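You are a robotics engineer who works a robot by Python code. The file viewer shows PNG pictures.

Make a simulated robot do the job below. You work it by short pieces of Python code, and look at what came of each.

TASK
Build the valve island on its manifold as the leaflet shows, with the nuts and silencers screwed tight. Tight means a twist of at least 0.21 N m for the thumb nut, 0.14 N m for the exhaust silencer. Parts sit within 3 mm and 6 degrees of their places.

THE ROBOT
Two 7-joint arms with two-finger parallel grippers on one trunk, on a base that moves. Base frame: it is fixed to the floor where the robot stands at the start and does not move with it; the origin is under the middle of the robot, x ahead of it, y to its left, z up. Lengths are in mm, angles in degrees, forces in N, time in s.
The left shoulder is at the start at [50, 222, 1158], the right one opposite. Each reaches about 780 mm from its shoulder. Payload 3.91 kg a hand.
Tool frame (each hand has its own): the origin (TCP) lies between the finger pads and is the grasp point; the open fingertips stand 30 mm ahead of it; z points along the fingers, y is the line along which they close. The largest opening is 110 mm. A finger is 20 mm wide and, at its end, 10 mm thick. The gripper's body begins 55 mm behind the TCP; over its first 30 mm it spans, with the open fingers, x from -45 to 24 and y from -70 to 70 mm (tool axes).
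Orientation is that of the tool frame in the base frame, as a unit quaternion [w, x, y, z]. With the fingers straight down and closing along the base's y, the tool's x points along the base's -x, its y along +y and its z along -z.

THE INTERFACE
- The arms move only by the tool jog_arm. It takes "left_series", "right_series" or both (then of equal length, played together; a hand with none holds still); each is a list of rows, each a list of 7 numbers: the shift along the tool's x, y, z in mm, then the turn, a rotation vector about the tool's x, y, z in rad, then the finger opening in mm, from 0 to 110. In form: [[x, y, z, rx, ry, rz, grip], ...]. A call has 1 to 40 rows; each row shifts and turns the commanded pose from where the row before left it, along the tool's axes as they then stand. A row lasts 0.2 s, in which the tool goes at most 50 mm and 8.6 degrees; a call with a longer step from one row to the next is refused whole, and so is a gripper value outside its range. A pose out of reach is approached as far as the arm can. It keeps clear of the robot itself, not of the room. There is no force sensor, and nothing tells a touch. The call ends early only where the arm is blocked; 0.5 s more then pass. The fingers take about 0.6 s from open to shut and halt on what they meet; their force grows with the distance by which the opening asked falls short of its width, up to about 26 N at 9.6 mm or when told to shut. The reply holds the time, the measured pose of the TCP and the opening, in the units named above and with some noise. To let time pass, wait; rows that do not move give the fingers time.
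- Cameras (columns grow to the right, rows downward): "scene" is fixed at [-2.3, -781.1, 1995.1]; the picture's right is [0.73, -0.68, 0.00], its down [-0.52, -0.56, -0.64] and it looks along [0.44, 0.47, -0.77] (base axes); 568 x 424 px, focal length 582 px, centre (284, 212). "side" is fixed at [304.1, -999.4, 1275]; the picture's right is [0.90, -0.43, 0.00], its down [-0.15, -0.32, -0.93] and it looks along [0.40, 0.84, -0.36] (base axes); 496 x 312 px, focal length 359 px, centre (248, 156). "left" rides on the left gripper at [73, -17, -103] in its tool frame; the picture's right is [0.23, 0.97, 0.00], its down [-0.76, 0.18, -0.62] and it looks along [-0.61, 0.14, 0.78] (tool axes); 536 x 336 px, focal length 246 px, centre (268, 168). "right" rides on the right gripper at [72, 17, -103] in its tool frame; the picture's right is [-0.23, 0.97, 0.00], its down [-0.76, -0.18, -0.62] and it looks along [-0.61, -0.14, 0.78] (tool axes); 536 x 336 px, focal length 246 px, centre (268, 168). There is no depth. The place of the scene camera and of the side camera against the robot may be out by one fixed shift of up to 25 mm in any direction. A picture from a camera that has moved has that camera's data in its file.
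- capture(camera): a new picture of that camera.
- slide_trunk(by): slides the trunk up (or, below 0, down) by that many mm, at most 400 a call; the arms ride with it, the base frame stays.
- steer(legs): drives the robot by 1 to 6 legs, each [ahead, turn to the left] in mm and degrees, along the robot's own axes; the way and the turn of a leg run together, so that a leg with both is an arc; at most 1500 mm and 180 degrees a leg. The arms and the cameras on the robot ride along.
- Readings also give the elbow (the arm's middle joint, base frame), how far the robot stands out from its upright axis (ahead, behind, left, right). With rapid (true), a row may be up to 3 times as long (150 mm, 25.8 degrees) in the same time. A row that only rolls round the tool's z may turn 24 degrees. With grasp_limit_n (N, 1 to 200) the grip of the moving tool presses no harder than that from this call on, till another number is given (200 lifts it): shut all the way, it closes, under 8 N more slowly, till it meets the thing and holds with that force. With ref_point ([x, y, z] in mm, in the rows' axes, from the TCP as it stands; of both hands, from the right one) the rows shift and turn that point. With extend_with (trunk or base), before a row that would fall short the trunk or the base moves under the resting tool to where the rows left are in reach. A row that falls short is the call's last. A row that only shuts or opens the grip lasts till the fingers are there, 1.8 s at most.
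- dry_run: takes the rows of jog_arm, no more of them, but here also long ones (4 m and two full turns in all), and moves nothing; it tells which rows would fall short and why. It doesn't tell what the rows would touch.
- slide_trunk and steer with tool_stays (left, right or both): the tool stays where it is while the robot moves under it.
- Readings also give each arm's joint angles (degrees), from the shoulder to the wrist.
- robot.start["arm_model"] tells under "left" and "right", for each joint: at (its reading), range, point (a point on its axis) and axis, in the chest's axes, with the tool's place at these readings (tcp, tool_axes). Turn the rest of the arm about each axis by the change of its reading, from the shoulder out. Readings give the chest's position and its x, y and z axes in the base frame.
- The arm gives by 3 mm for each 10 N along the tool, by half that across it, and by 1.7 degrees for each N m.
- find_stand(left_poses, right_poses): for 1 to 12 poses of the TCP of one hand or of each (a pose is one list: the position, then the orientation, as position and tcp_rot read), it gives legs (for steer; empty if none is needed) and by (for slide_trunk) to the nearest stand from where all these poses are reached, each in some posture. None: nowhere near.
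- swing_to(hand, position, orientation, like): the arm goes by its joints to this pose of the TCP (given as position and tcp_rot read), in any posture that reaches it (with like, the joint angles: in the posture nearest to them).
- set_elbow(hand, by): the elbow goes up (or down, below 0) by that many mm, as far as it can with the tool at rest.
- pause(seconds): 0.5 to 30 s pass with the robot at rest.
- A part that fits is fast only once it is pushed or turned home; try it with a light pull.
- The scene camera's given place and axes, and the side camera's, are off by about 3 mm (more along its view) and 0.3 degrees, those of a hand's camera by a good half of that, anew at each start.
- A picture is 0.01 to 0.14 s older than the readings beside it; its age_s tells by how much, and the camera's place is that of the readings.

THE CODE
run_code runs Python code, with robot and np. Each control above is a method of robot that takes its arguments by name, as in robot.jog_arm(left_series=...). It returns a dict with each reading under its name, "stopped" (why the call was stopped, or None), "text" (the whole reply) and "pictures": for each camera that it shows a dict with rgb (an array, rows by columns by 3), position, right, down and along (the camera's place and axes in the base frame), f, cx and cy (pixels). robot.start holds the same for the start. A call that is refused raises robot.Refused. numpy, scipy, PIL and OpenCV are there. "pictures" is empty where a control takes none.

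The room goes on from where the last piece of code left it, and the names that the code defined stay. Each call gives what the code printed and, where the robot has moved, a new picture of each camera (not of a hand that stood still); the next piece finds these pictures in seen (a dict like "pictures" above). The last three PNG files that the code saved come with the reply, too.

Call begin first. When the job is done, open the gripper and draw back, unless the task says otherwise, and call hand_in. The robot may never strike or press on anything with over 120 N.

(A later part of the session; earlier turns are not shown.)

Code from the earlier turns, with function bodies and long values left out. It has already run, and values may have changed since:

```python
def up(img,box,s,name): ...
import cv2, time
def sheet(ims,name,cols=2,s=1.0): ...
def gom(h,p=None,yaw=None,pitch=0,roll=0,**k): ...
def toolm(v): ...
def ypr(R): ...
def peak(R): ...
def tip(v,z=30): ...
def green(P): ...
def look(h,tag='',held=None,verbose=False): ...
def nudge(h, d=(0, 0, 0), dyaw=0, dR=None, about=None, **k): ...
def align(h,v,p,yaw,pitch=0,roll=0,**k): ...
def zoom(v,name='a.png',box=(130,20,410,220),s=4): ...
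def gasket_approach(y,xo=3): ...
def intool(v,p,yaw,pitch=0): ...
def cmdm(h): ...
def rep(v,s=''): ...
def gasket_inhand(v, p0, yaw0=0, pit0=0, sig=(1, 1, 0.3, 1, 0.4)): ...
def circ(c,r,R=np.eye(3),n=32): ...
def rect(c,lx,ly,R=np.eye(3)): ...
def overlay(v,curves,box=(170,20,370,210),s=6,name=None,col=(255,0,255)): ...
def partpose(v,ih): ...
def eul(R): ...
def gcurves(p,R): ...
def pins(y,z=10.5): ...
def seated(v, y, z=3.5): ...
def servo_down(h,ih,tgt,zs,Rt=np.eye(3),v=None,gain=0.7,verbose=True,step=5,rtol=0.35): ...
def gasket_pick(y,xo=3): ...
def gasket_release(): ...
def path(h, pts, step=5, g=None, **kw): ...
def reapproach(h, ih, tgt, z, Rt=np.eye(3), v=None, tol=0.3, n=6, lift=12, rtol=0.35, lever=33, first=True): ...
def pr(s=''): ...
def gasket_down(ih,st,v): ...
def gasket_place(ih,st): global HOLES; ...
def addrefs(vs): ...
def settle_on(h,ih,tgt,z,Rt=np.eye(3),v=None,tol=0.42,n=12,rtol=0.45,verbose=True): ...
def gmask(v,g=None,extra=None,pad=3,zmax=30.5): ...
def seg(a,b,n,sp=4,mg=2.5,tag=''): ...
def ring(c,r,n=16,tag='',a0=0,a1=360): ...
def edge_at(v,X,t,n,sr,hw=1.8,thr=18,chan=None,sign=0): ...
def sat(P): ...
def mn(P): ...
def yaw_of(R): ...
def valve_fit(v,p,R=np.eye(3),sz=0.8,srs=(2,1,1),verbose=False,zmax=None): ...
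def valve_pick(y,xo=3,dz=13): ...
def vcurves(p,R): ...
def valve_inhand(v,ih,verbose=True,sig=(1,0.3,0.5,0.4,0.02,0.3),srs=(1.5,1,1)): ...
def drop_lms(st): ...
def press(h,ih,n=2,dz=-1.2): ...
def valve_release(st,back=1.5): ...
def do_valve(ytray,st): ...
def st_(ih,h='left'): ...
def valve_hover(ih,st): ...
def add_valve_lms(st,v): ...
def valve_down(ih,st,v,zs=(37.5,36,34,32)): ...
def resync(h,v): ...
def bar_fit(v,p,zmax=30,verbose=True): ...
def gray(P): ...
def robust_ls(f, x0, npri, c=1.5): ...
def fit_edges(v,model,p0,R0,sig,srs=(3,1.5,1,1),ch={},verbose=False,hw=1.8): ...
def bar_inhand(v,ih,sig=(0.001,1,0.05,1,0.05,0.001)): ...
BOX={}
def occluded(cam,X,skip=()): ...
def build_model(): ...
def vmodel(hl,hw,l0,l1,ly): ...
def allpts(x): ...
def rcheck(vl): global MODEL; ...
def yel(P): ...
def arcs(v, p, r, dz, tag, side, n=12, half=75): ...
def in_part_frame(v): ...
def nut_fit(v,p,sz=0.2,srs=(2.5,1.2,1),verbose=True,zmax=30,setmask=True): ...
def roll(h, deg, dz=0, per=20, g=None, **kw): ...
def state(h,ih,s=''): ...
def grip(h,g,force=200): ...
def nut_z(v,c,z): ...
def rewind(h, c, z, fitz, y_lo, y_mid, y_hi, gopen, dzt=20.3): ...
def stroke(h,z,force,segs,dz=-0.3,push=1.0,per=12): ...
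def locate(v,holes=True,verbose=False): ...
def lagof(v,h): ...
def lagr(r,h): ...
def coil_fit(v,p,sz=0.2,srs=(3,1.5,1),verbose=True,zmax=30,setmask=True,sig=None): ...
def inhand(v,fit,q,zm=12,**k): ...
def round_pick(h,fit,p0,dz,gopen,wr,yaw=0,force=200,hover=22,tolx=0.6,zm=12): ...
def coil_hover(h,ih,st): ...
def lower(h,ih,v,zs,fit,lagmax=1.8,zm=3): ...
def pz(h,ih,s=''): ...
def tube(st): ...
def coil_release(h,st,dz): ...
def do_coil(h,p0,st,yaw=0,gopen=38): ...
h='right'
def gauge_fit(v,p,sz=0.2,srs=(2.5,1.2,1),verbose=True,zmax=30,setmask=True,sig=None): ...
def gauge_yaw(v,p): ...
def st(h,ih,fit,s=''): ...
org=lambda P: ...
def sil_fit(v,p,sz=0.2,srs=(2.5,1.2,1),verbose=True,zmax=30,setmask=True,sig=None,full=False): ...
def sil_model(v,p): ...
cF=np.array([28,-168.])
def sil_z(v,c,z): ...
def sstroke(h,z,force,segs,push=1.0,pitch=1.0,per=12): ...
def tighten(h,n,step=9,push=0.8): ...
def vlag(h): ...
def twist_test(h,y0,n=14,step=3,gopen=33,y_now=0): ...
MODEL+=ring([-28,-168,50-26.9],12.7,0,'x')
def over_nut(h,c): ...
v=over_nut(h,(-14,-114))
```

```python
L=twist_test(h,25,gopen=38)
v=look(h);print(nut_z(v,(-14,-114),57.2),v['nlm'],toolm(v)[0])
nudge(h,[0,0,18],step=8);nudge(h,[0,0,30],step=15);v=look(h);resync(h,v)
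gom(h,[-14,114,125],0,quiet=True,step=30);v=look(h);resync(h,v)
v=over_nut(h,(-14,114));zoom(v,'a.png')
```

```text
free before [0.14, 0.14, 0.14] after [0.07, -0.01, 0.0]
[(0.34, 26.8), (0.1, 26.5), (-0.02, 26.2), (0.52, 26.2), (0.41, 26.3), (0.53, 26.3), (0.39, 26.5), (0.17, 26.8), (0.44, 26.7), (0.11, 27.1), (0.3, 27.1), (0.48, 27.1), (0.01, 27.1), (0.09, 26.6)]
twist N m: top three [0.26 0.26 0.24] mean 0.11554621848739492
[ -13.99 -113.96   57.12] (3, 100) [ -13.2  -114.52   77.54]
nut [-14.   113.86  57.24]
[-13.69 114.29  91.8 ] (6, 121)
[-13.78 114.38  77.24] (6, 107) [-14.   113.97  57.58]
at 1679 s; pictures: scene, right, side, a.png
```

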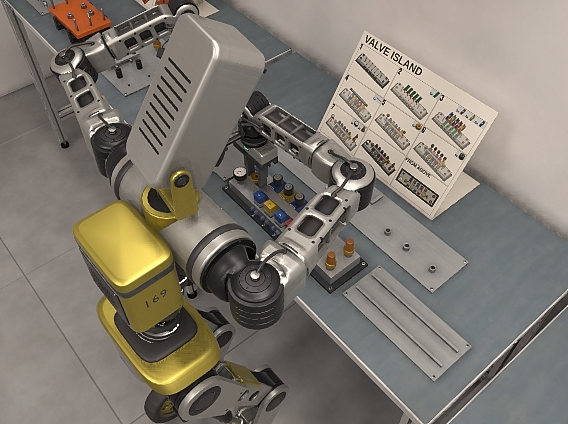

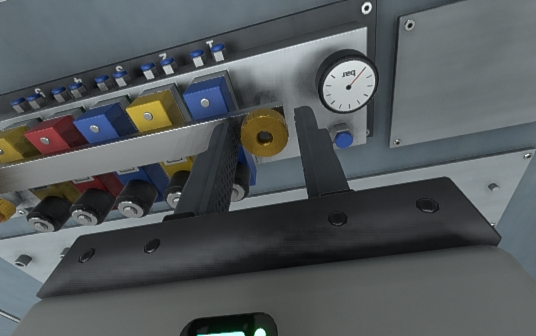

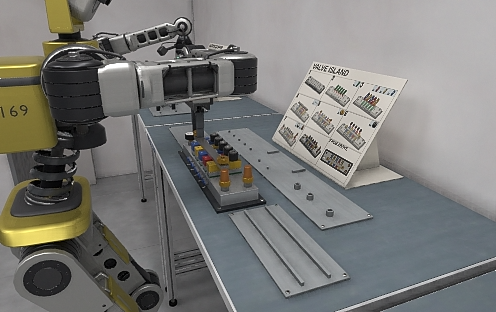

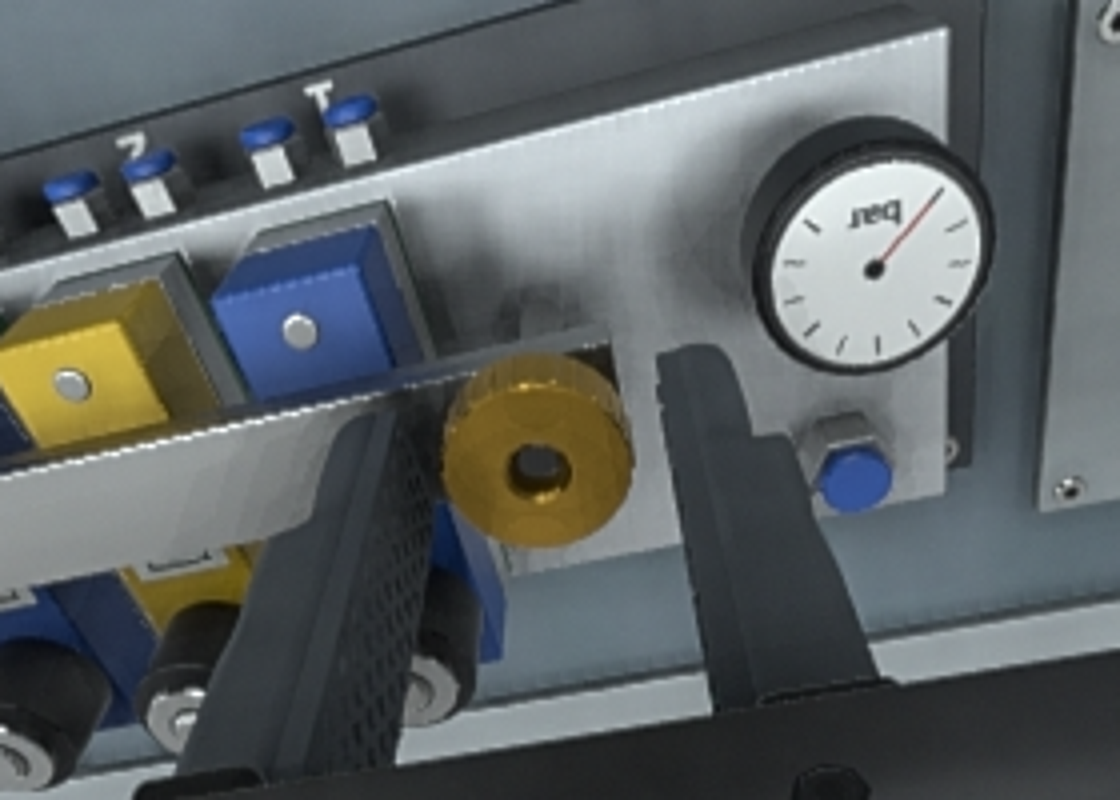

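```python
L=twist_test(h,25,gopen=38)
v=look(h);print(nut_z(v,(-14,114),57.2),v['nlm'],toolm(v)[0])
```

```text
free before [-0.01, -0.01, -0.01] after [-0.12, 0.17, 0.18]
[(0.68, 26.4), (0.63, 26.6), (0.5, 26.9), (0.27, 27.4), (0.55, 27.0), (0.05, 27.3), (0.27, 27.3), (-0.1, 26.5), (-0.01, 26.6), (-0.2, 26.2), (0.19, 25.8), (0.8, 26.3), (0.8, 26.4), (0.79, 26.6)]
twist N m: top three [0.45 0.45 0.45] mean 0.19971988795518203
[-14.   113.89  57.5 ] (6, 108) [-13.34 114.6   76.99]
at 1704 s; pictures: scene, side
```

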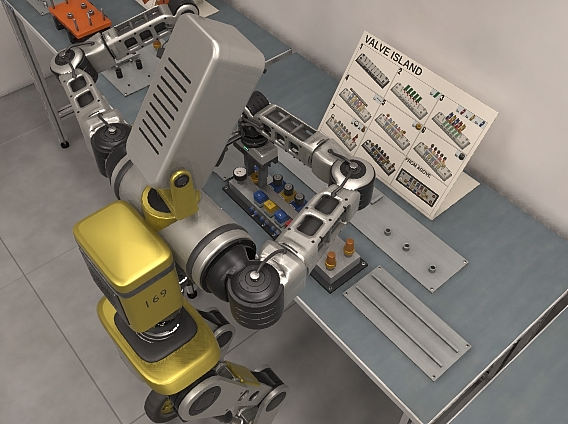

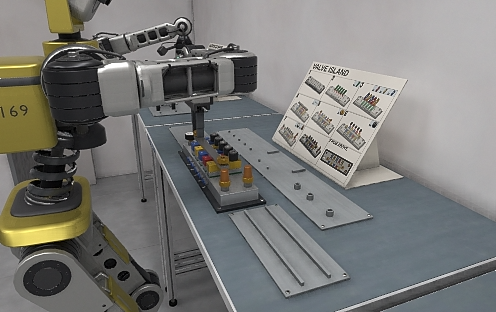

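```python
nudge(h,[0,0,18],step=8);nudge(h,[0,0,50],step=15);v=look(h);resync(h,v)
SV=[]
for y in (110,0,-120):
    gom(h,[20,y,165],0,g=100,quiet=True,step=30);v=look(h);SV.append(v);print(v['nlm'])
    for k,yy in enumerate((80,40,0,-40,-80)):
        if abs(yy-y)<65:
            try:print(' coil',k+1,coil_fit(v,[25,yy,56],verbose=False,sig=(1,1,1,1e-3,1e-3,1e-3)))
            except Exception as e:print(' coil',k+1,'hidden')
    if y>0:
        p=gauge_fit(v,[-24,168,36],verbose=False);print(' gauge',p,gauge_yaw(v,p))
ims=[cv2.resize(w['rgb'][:200][::-1,::-1].copy(),None,fx=3,fy=3,interpolation=cv2.INTER_CUBIC) for w in SV]
sheet(ims,'a.png',cols=1)
```

```text
(8, 131)
 coil 1 [24.58 80.45 56.66]
 gauge [-24.11 168.22  36.  ] -0.5
(8, 111)
 coil 2 [24.59 40.27 56.54]
 coil 3 [24.75  0.4  56.23]
 coil 4 [ 24.85 -39.64  56.48]
(2, 67)
 coil 5 [ 24.37 -79.93  56.33]
at 1712 s; pictures: scene, right, side, a.png
```

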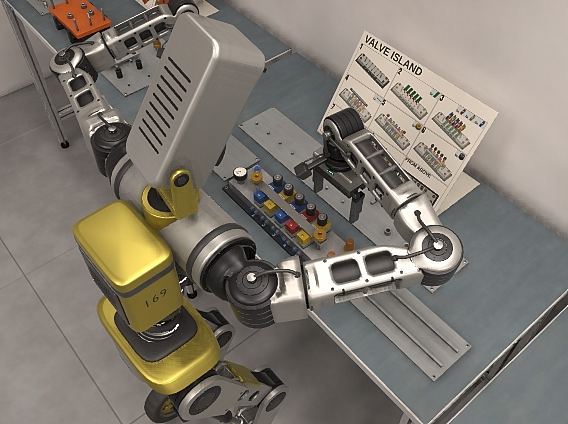

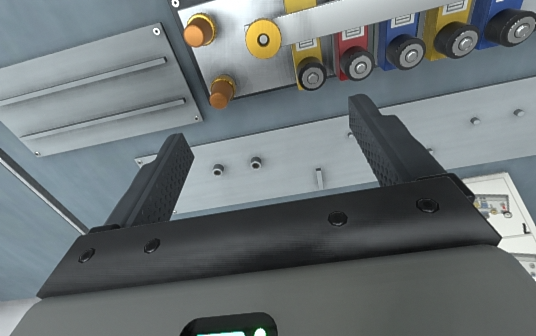

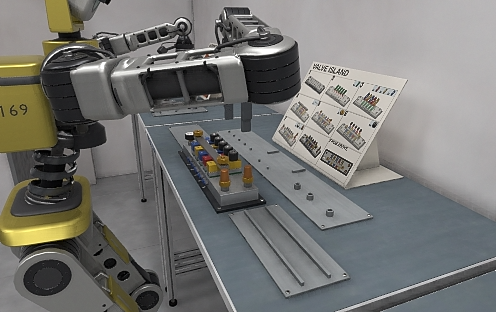

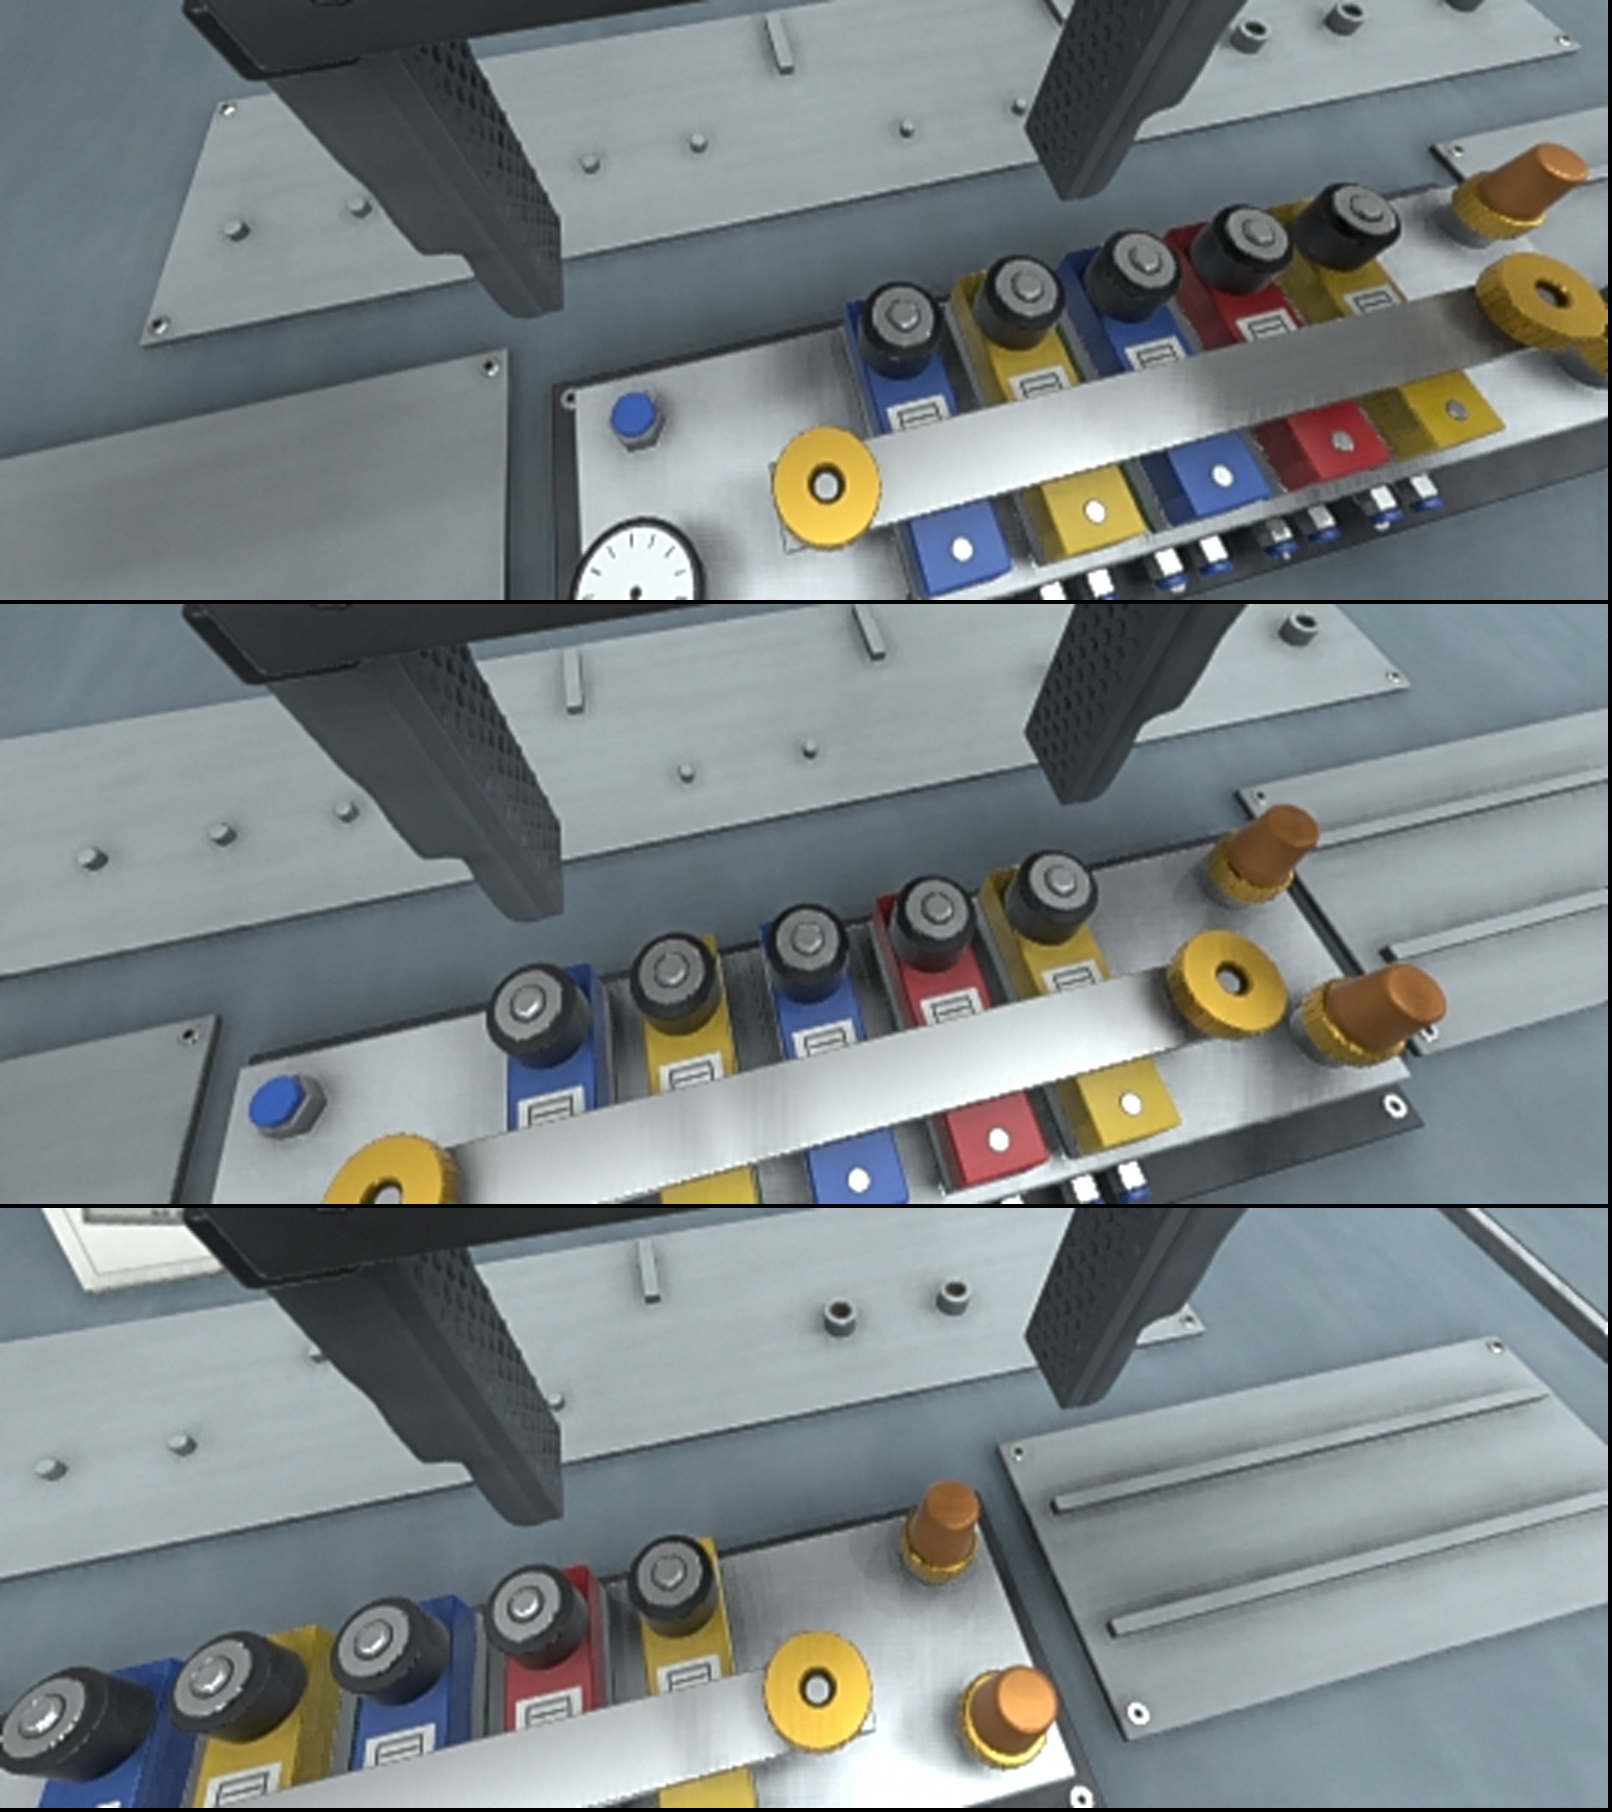

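```python
gom('right',[-10,-330,230],0,g=100,quiet=True,step=30)
gom('left',[10,400,230],0,g=100,quiet=True,step=25)
r=robot.pause(seconds=2)
r=robot.capture(camera='scene');up(r['pictures']['scene']['rgb'],(205,145,385,295),7,'a.png')
r=robot.capture(camera='side');up(r['pictures']['side']['rgb'],(165,115,285,220),9,'b.png')
print(cmdm('right')[0],cmdm('left')[0])
```

```text
[ -10. -330.  230.] [ 10. 400. 230.]
at 1717 s; pictures: scene, right, left, side, a.png, b.png
```

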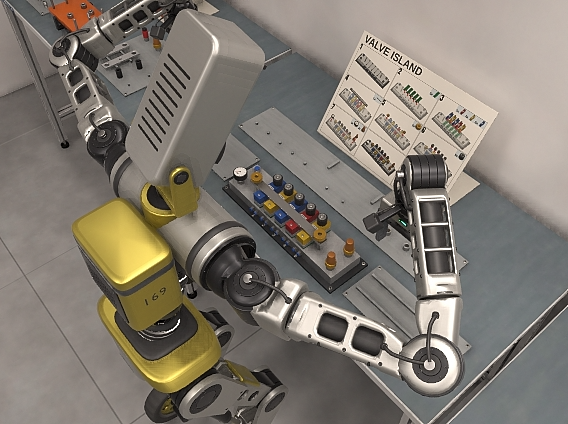

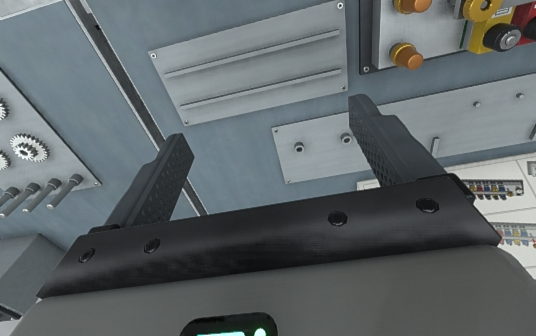

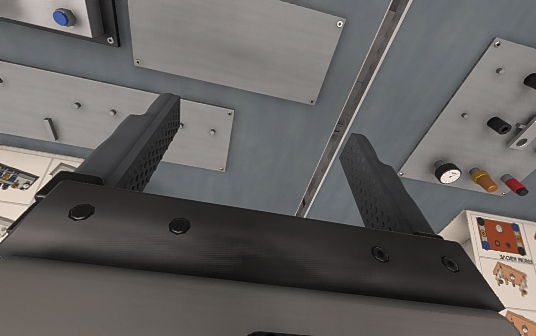

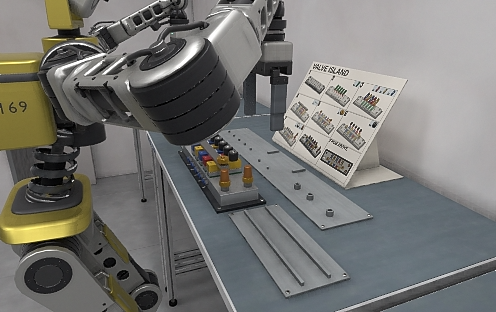

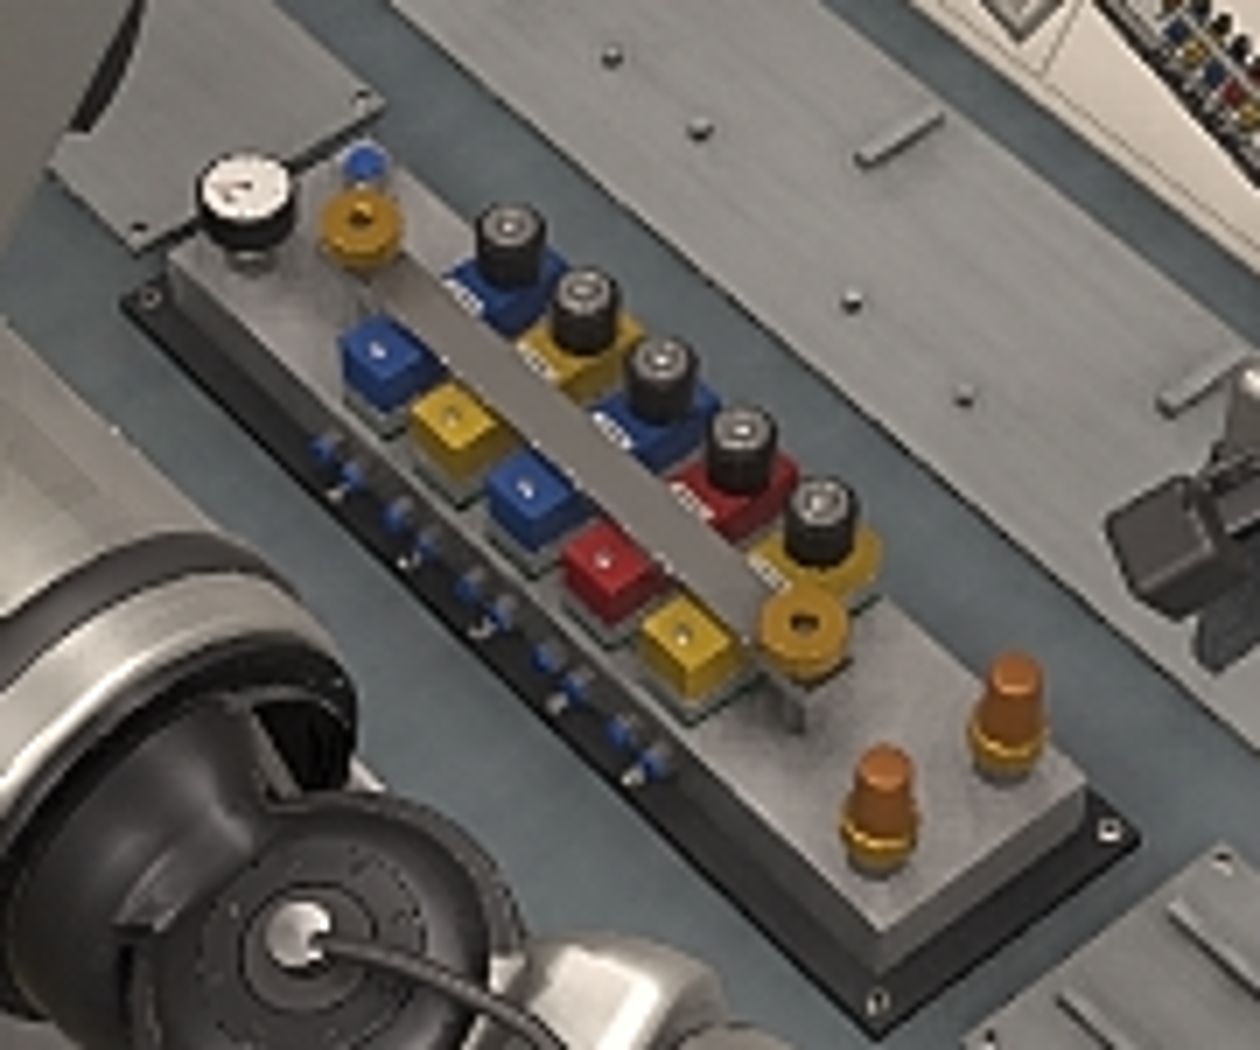

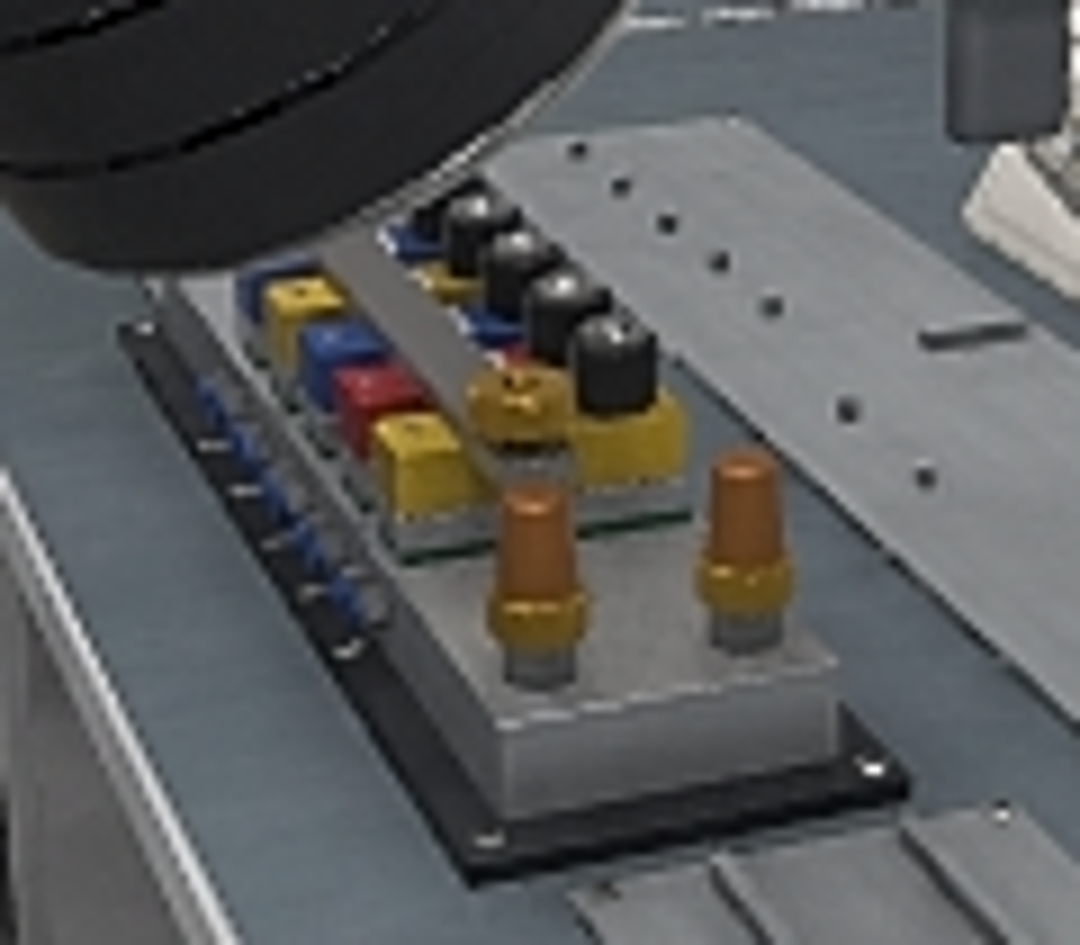

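Request:
hand_in()

```text
Handed in.
```

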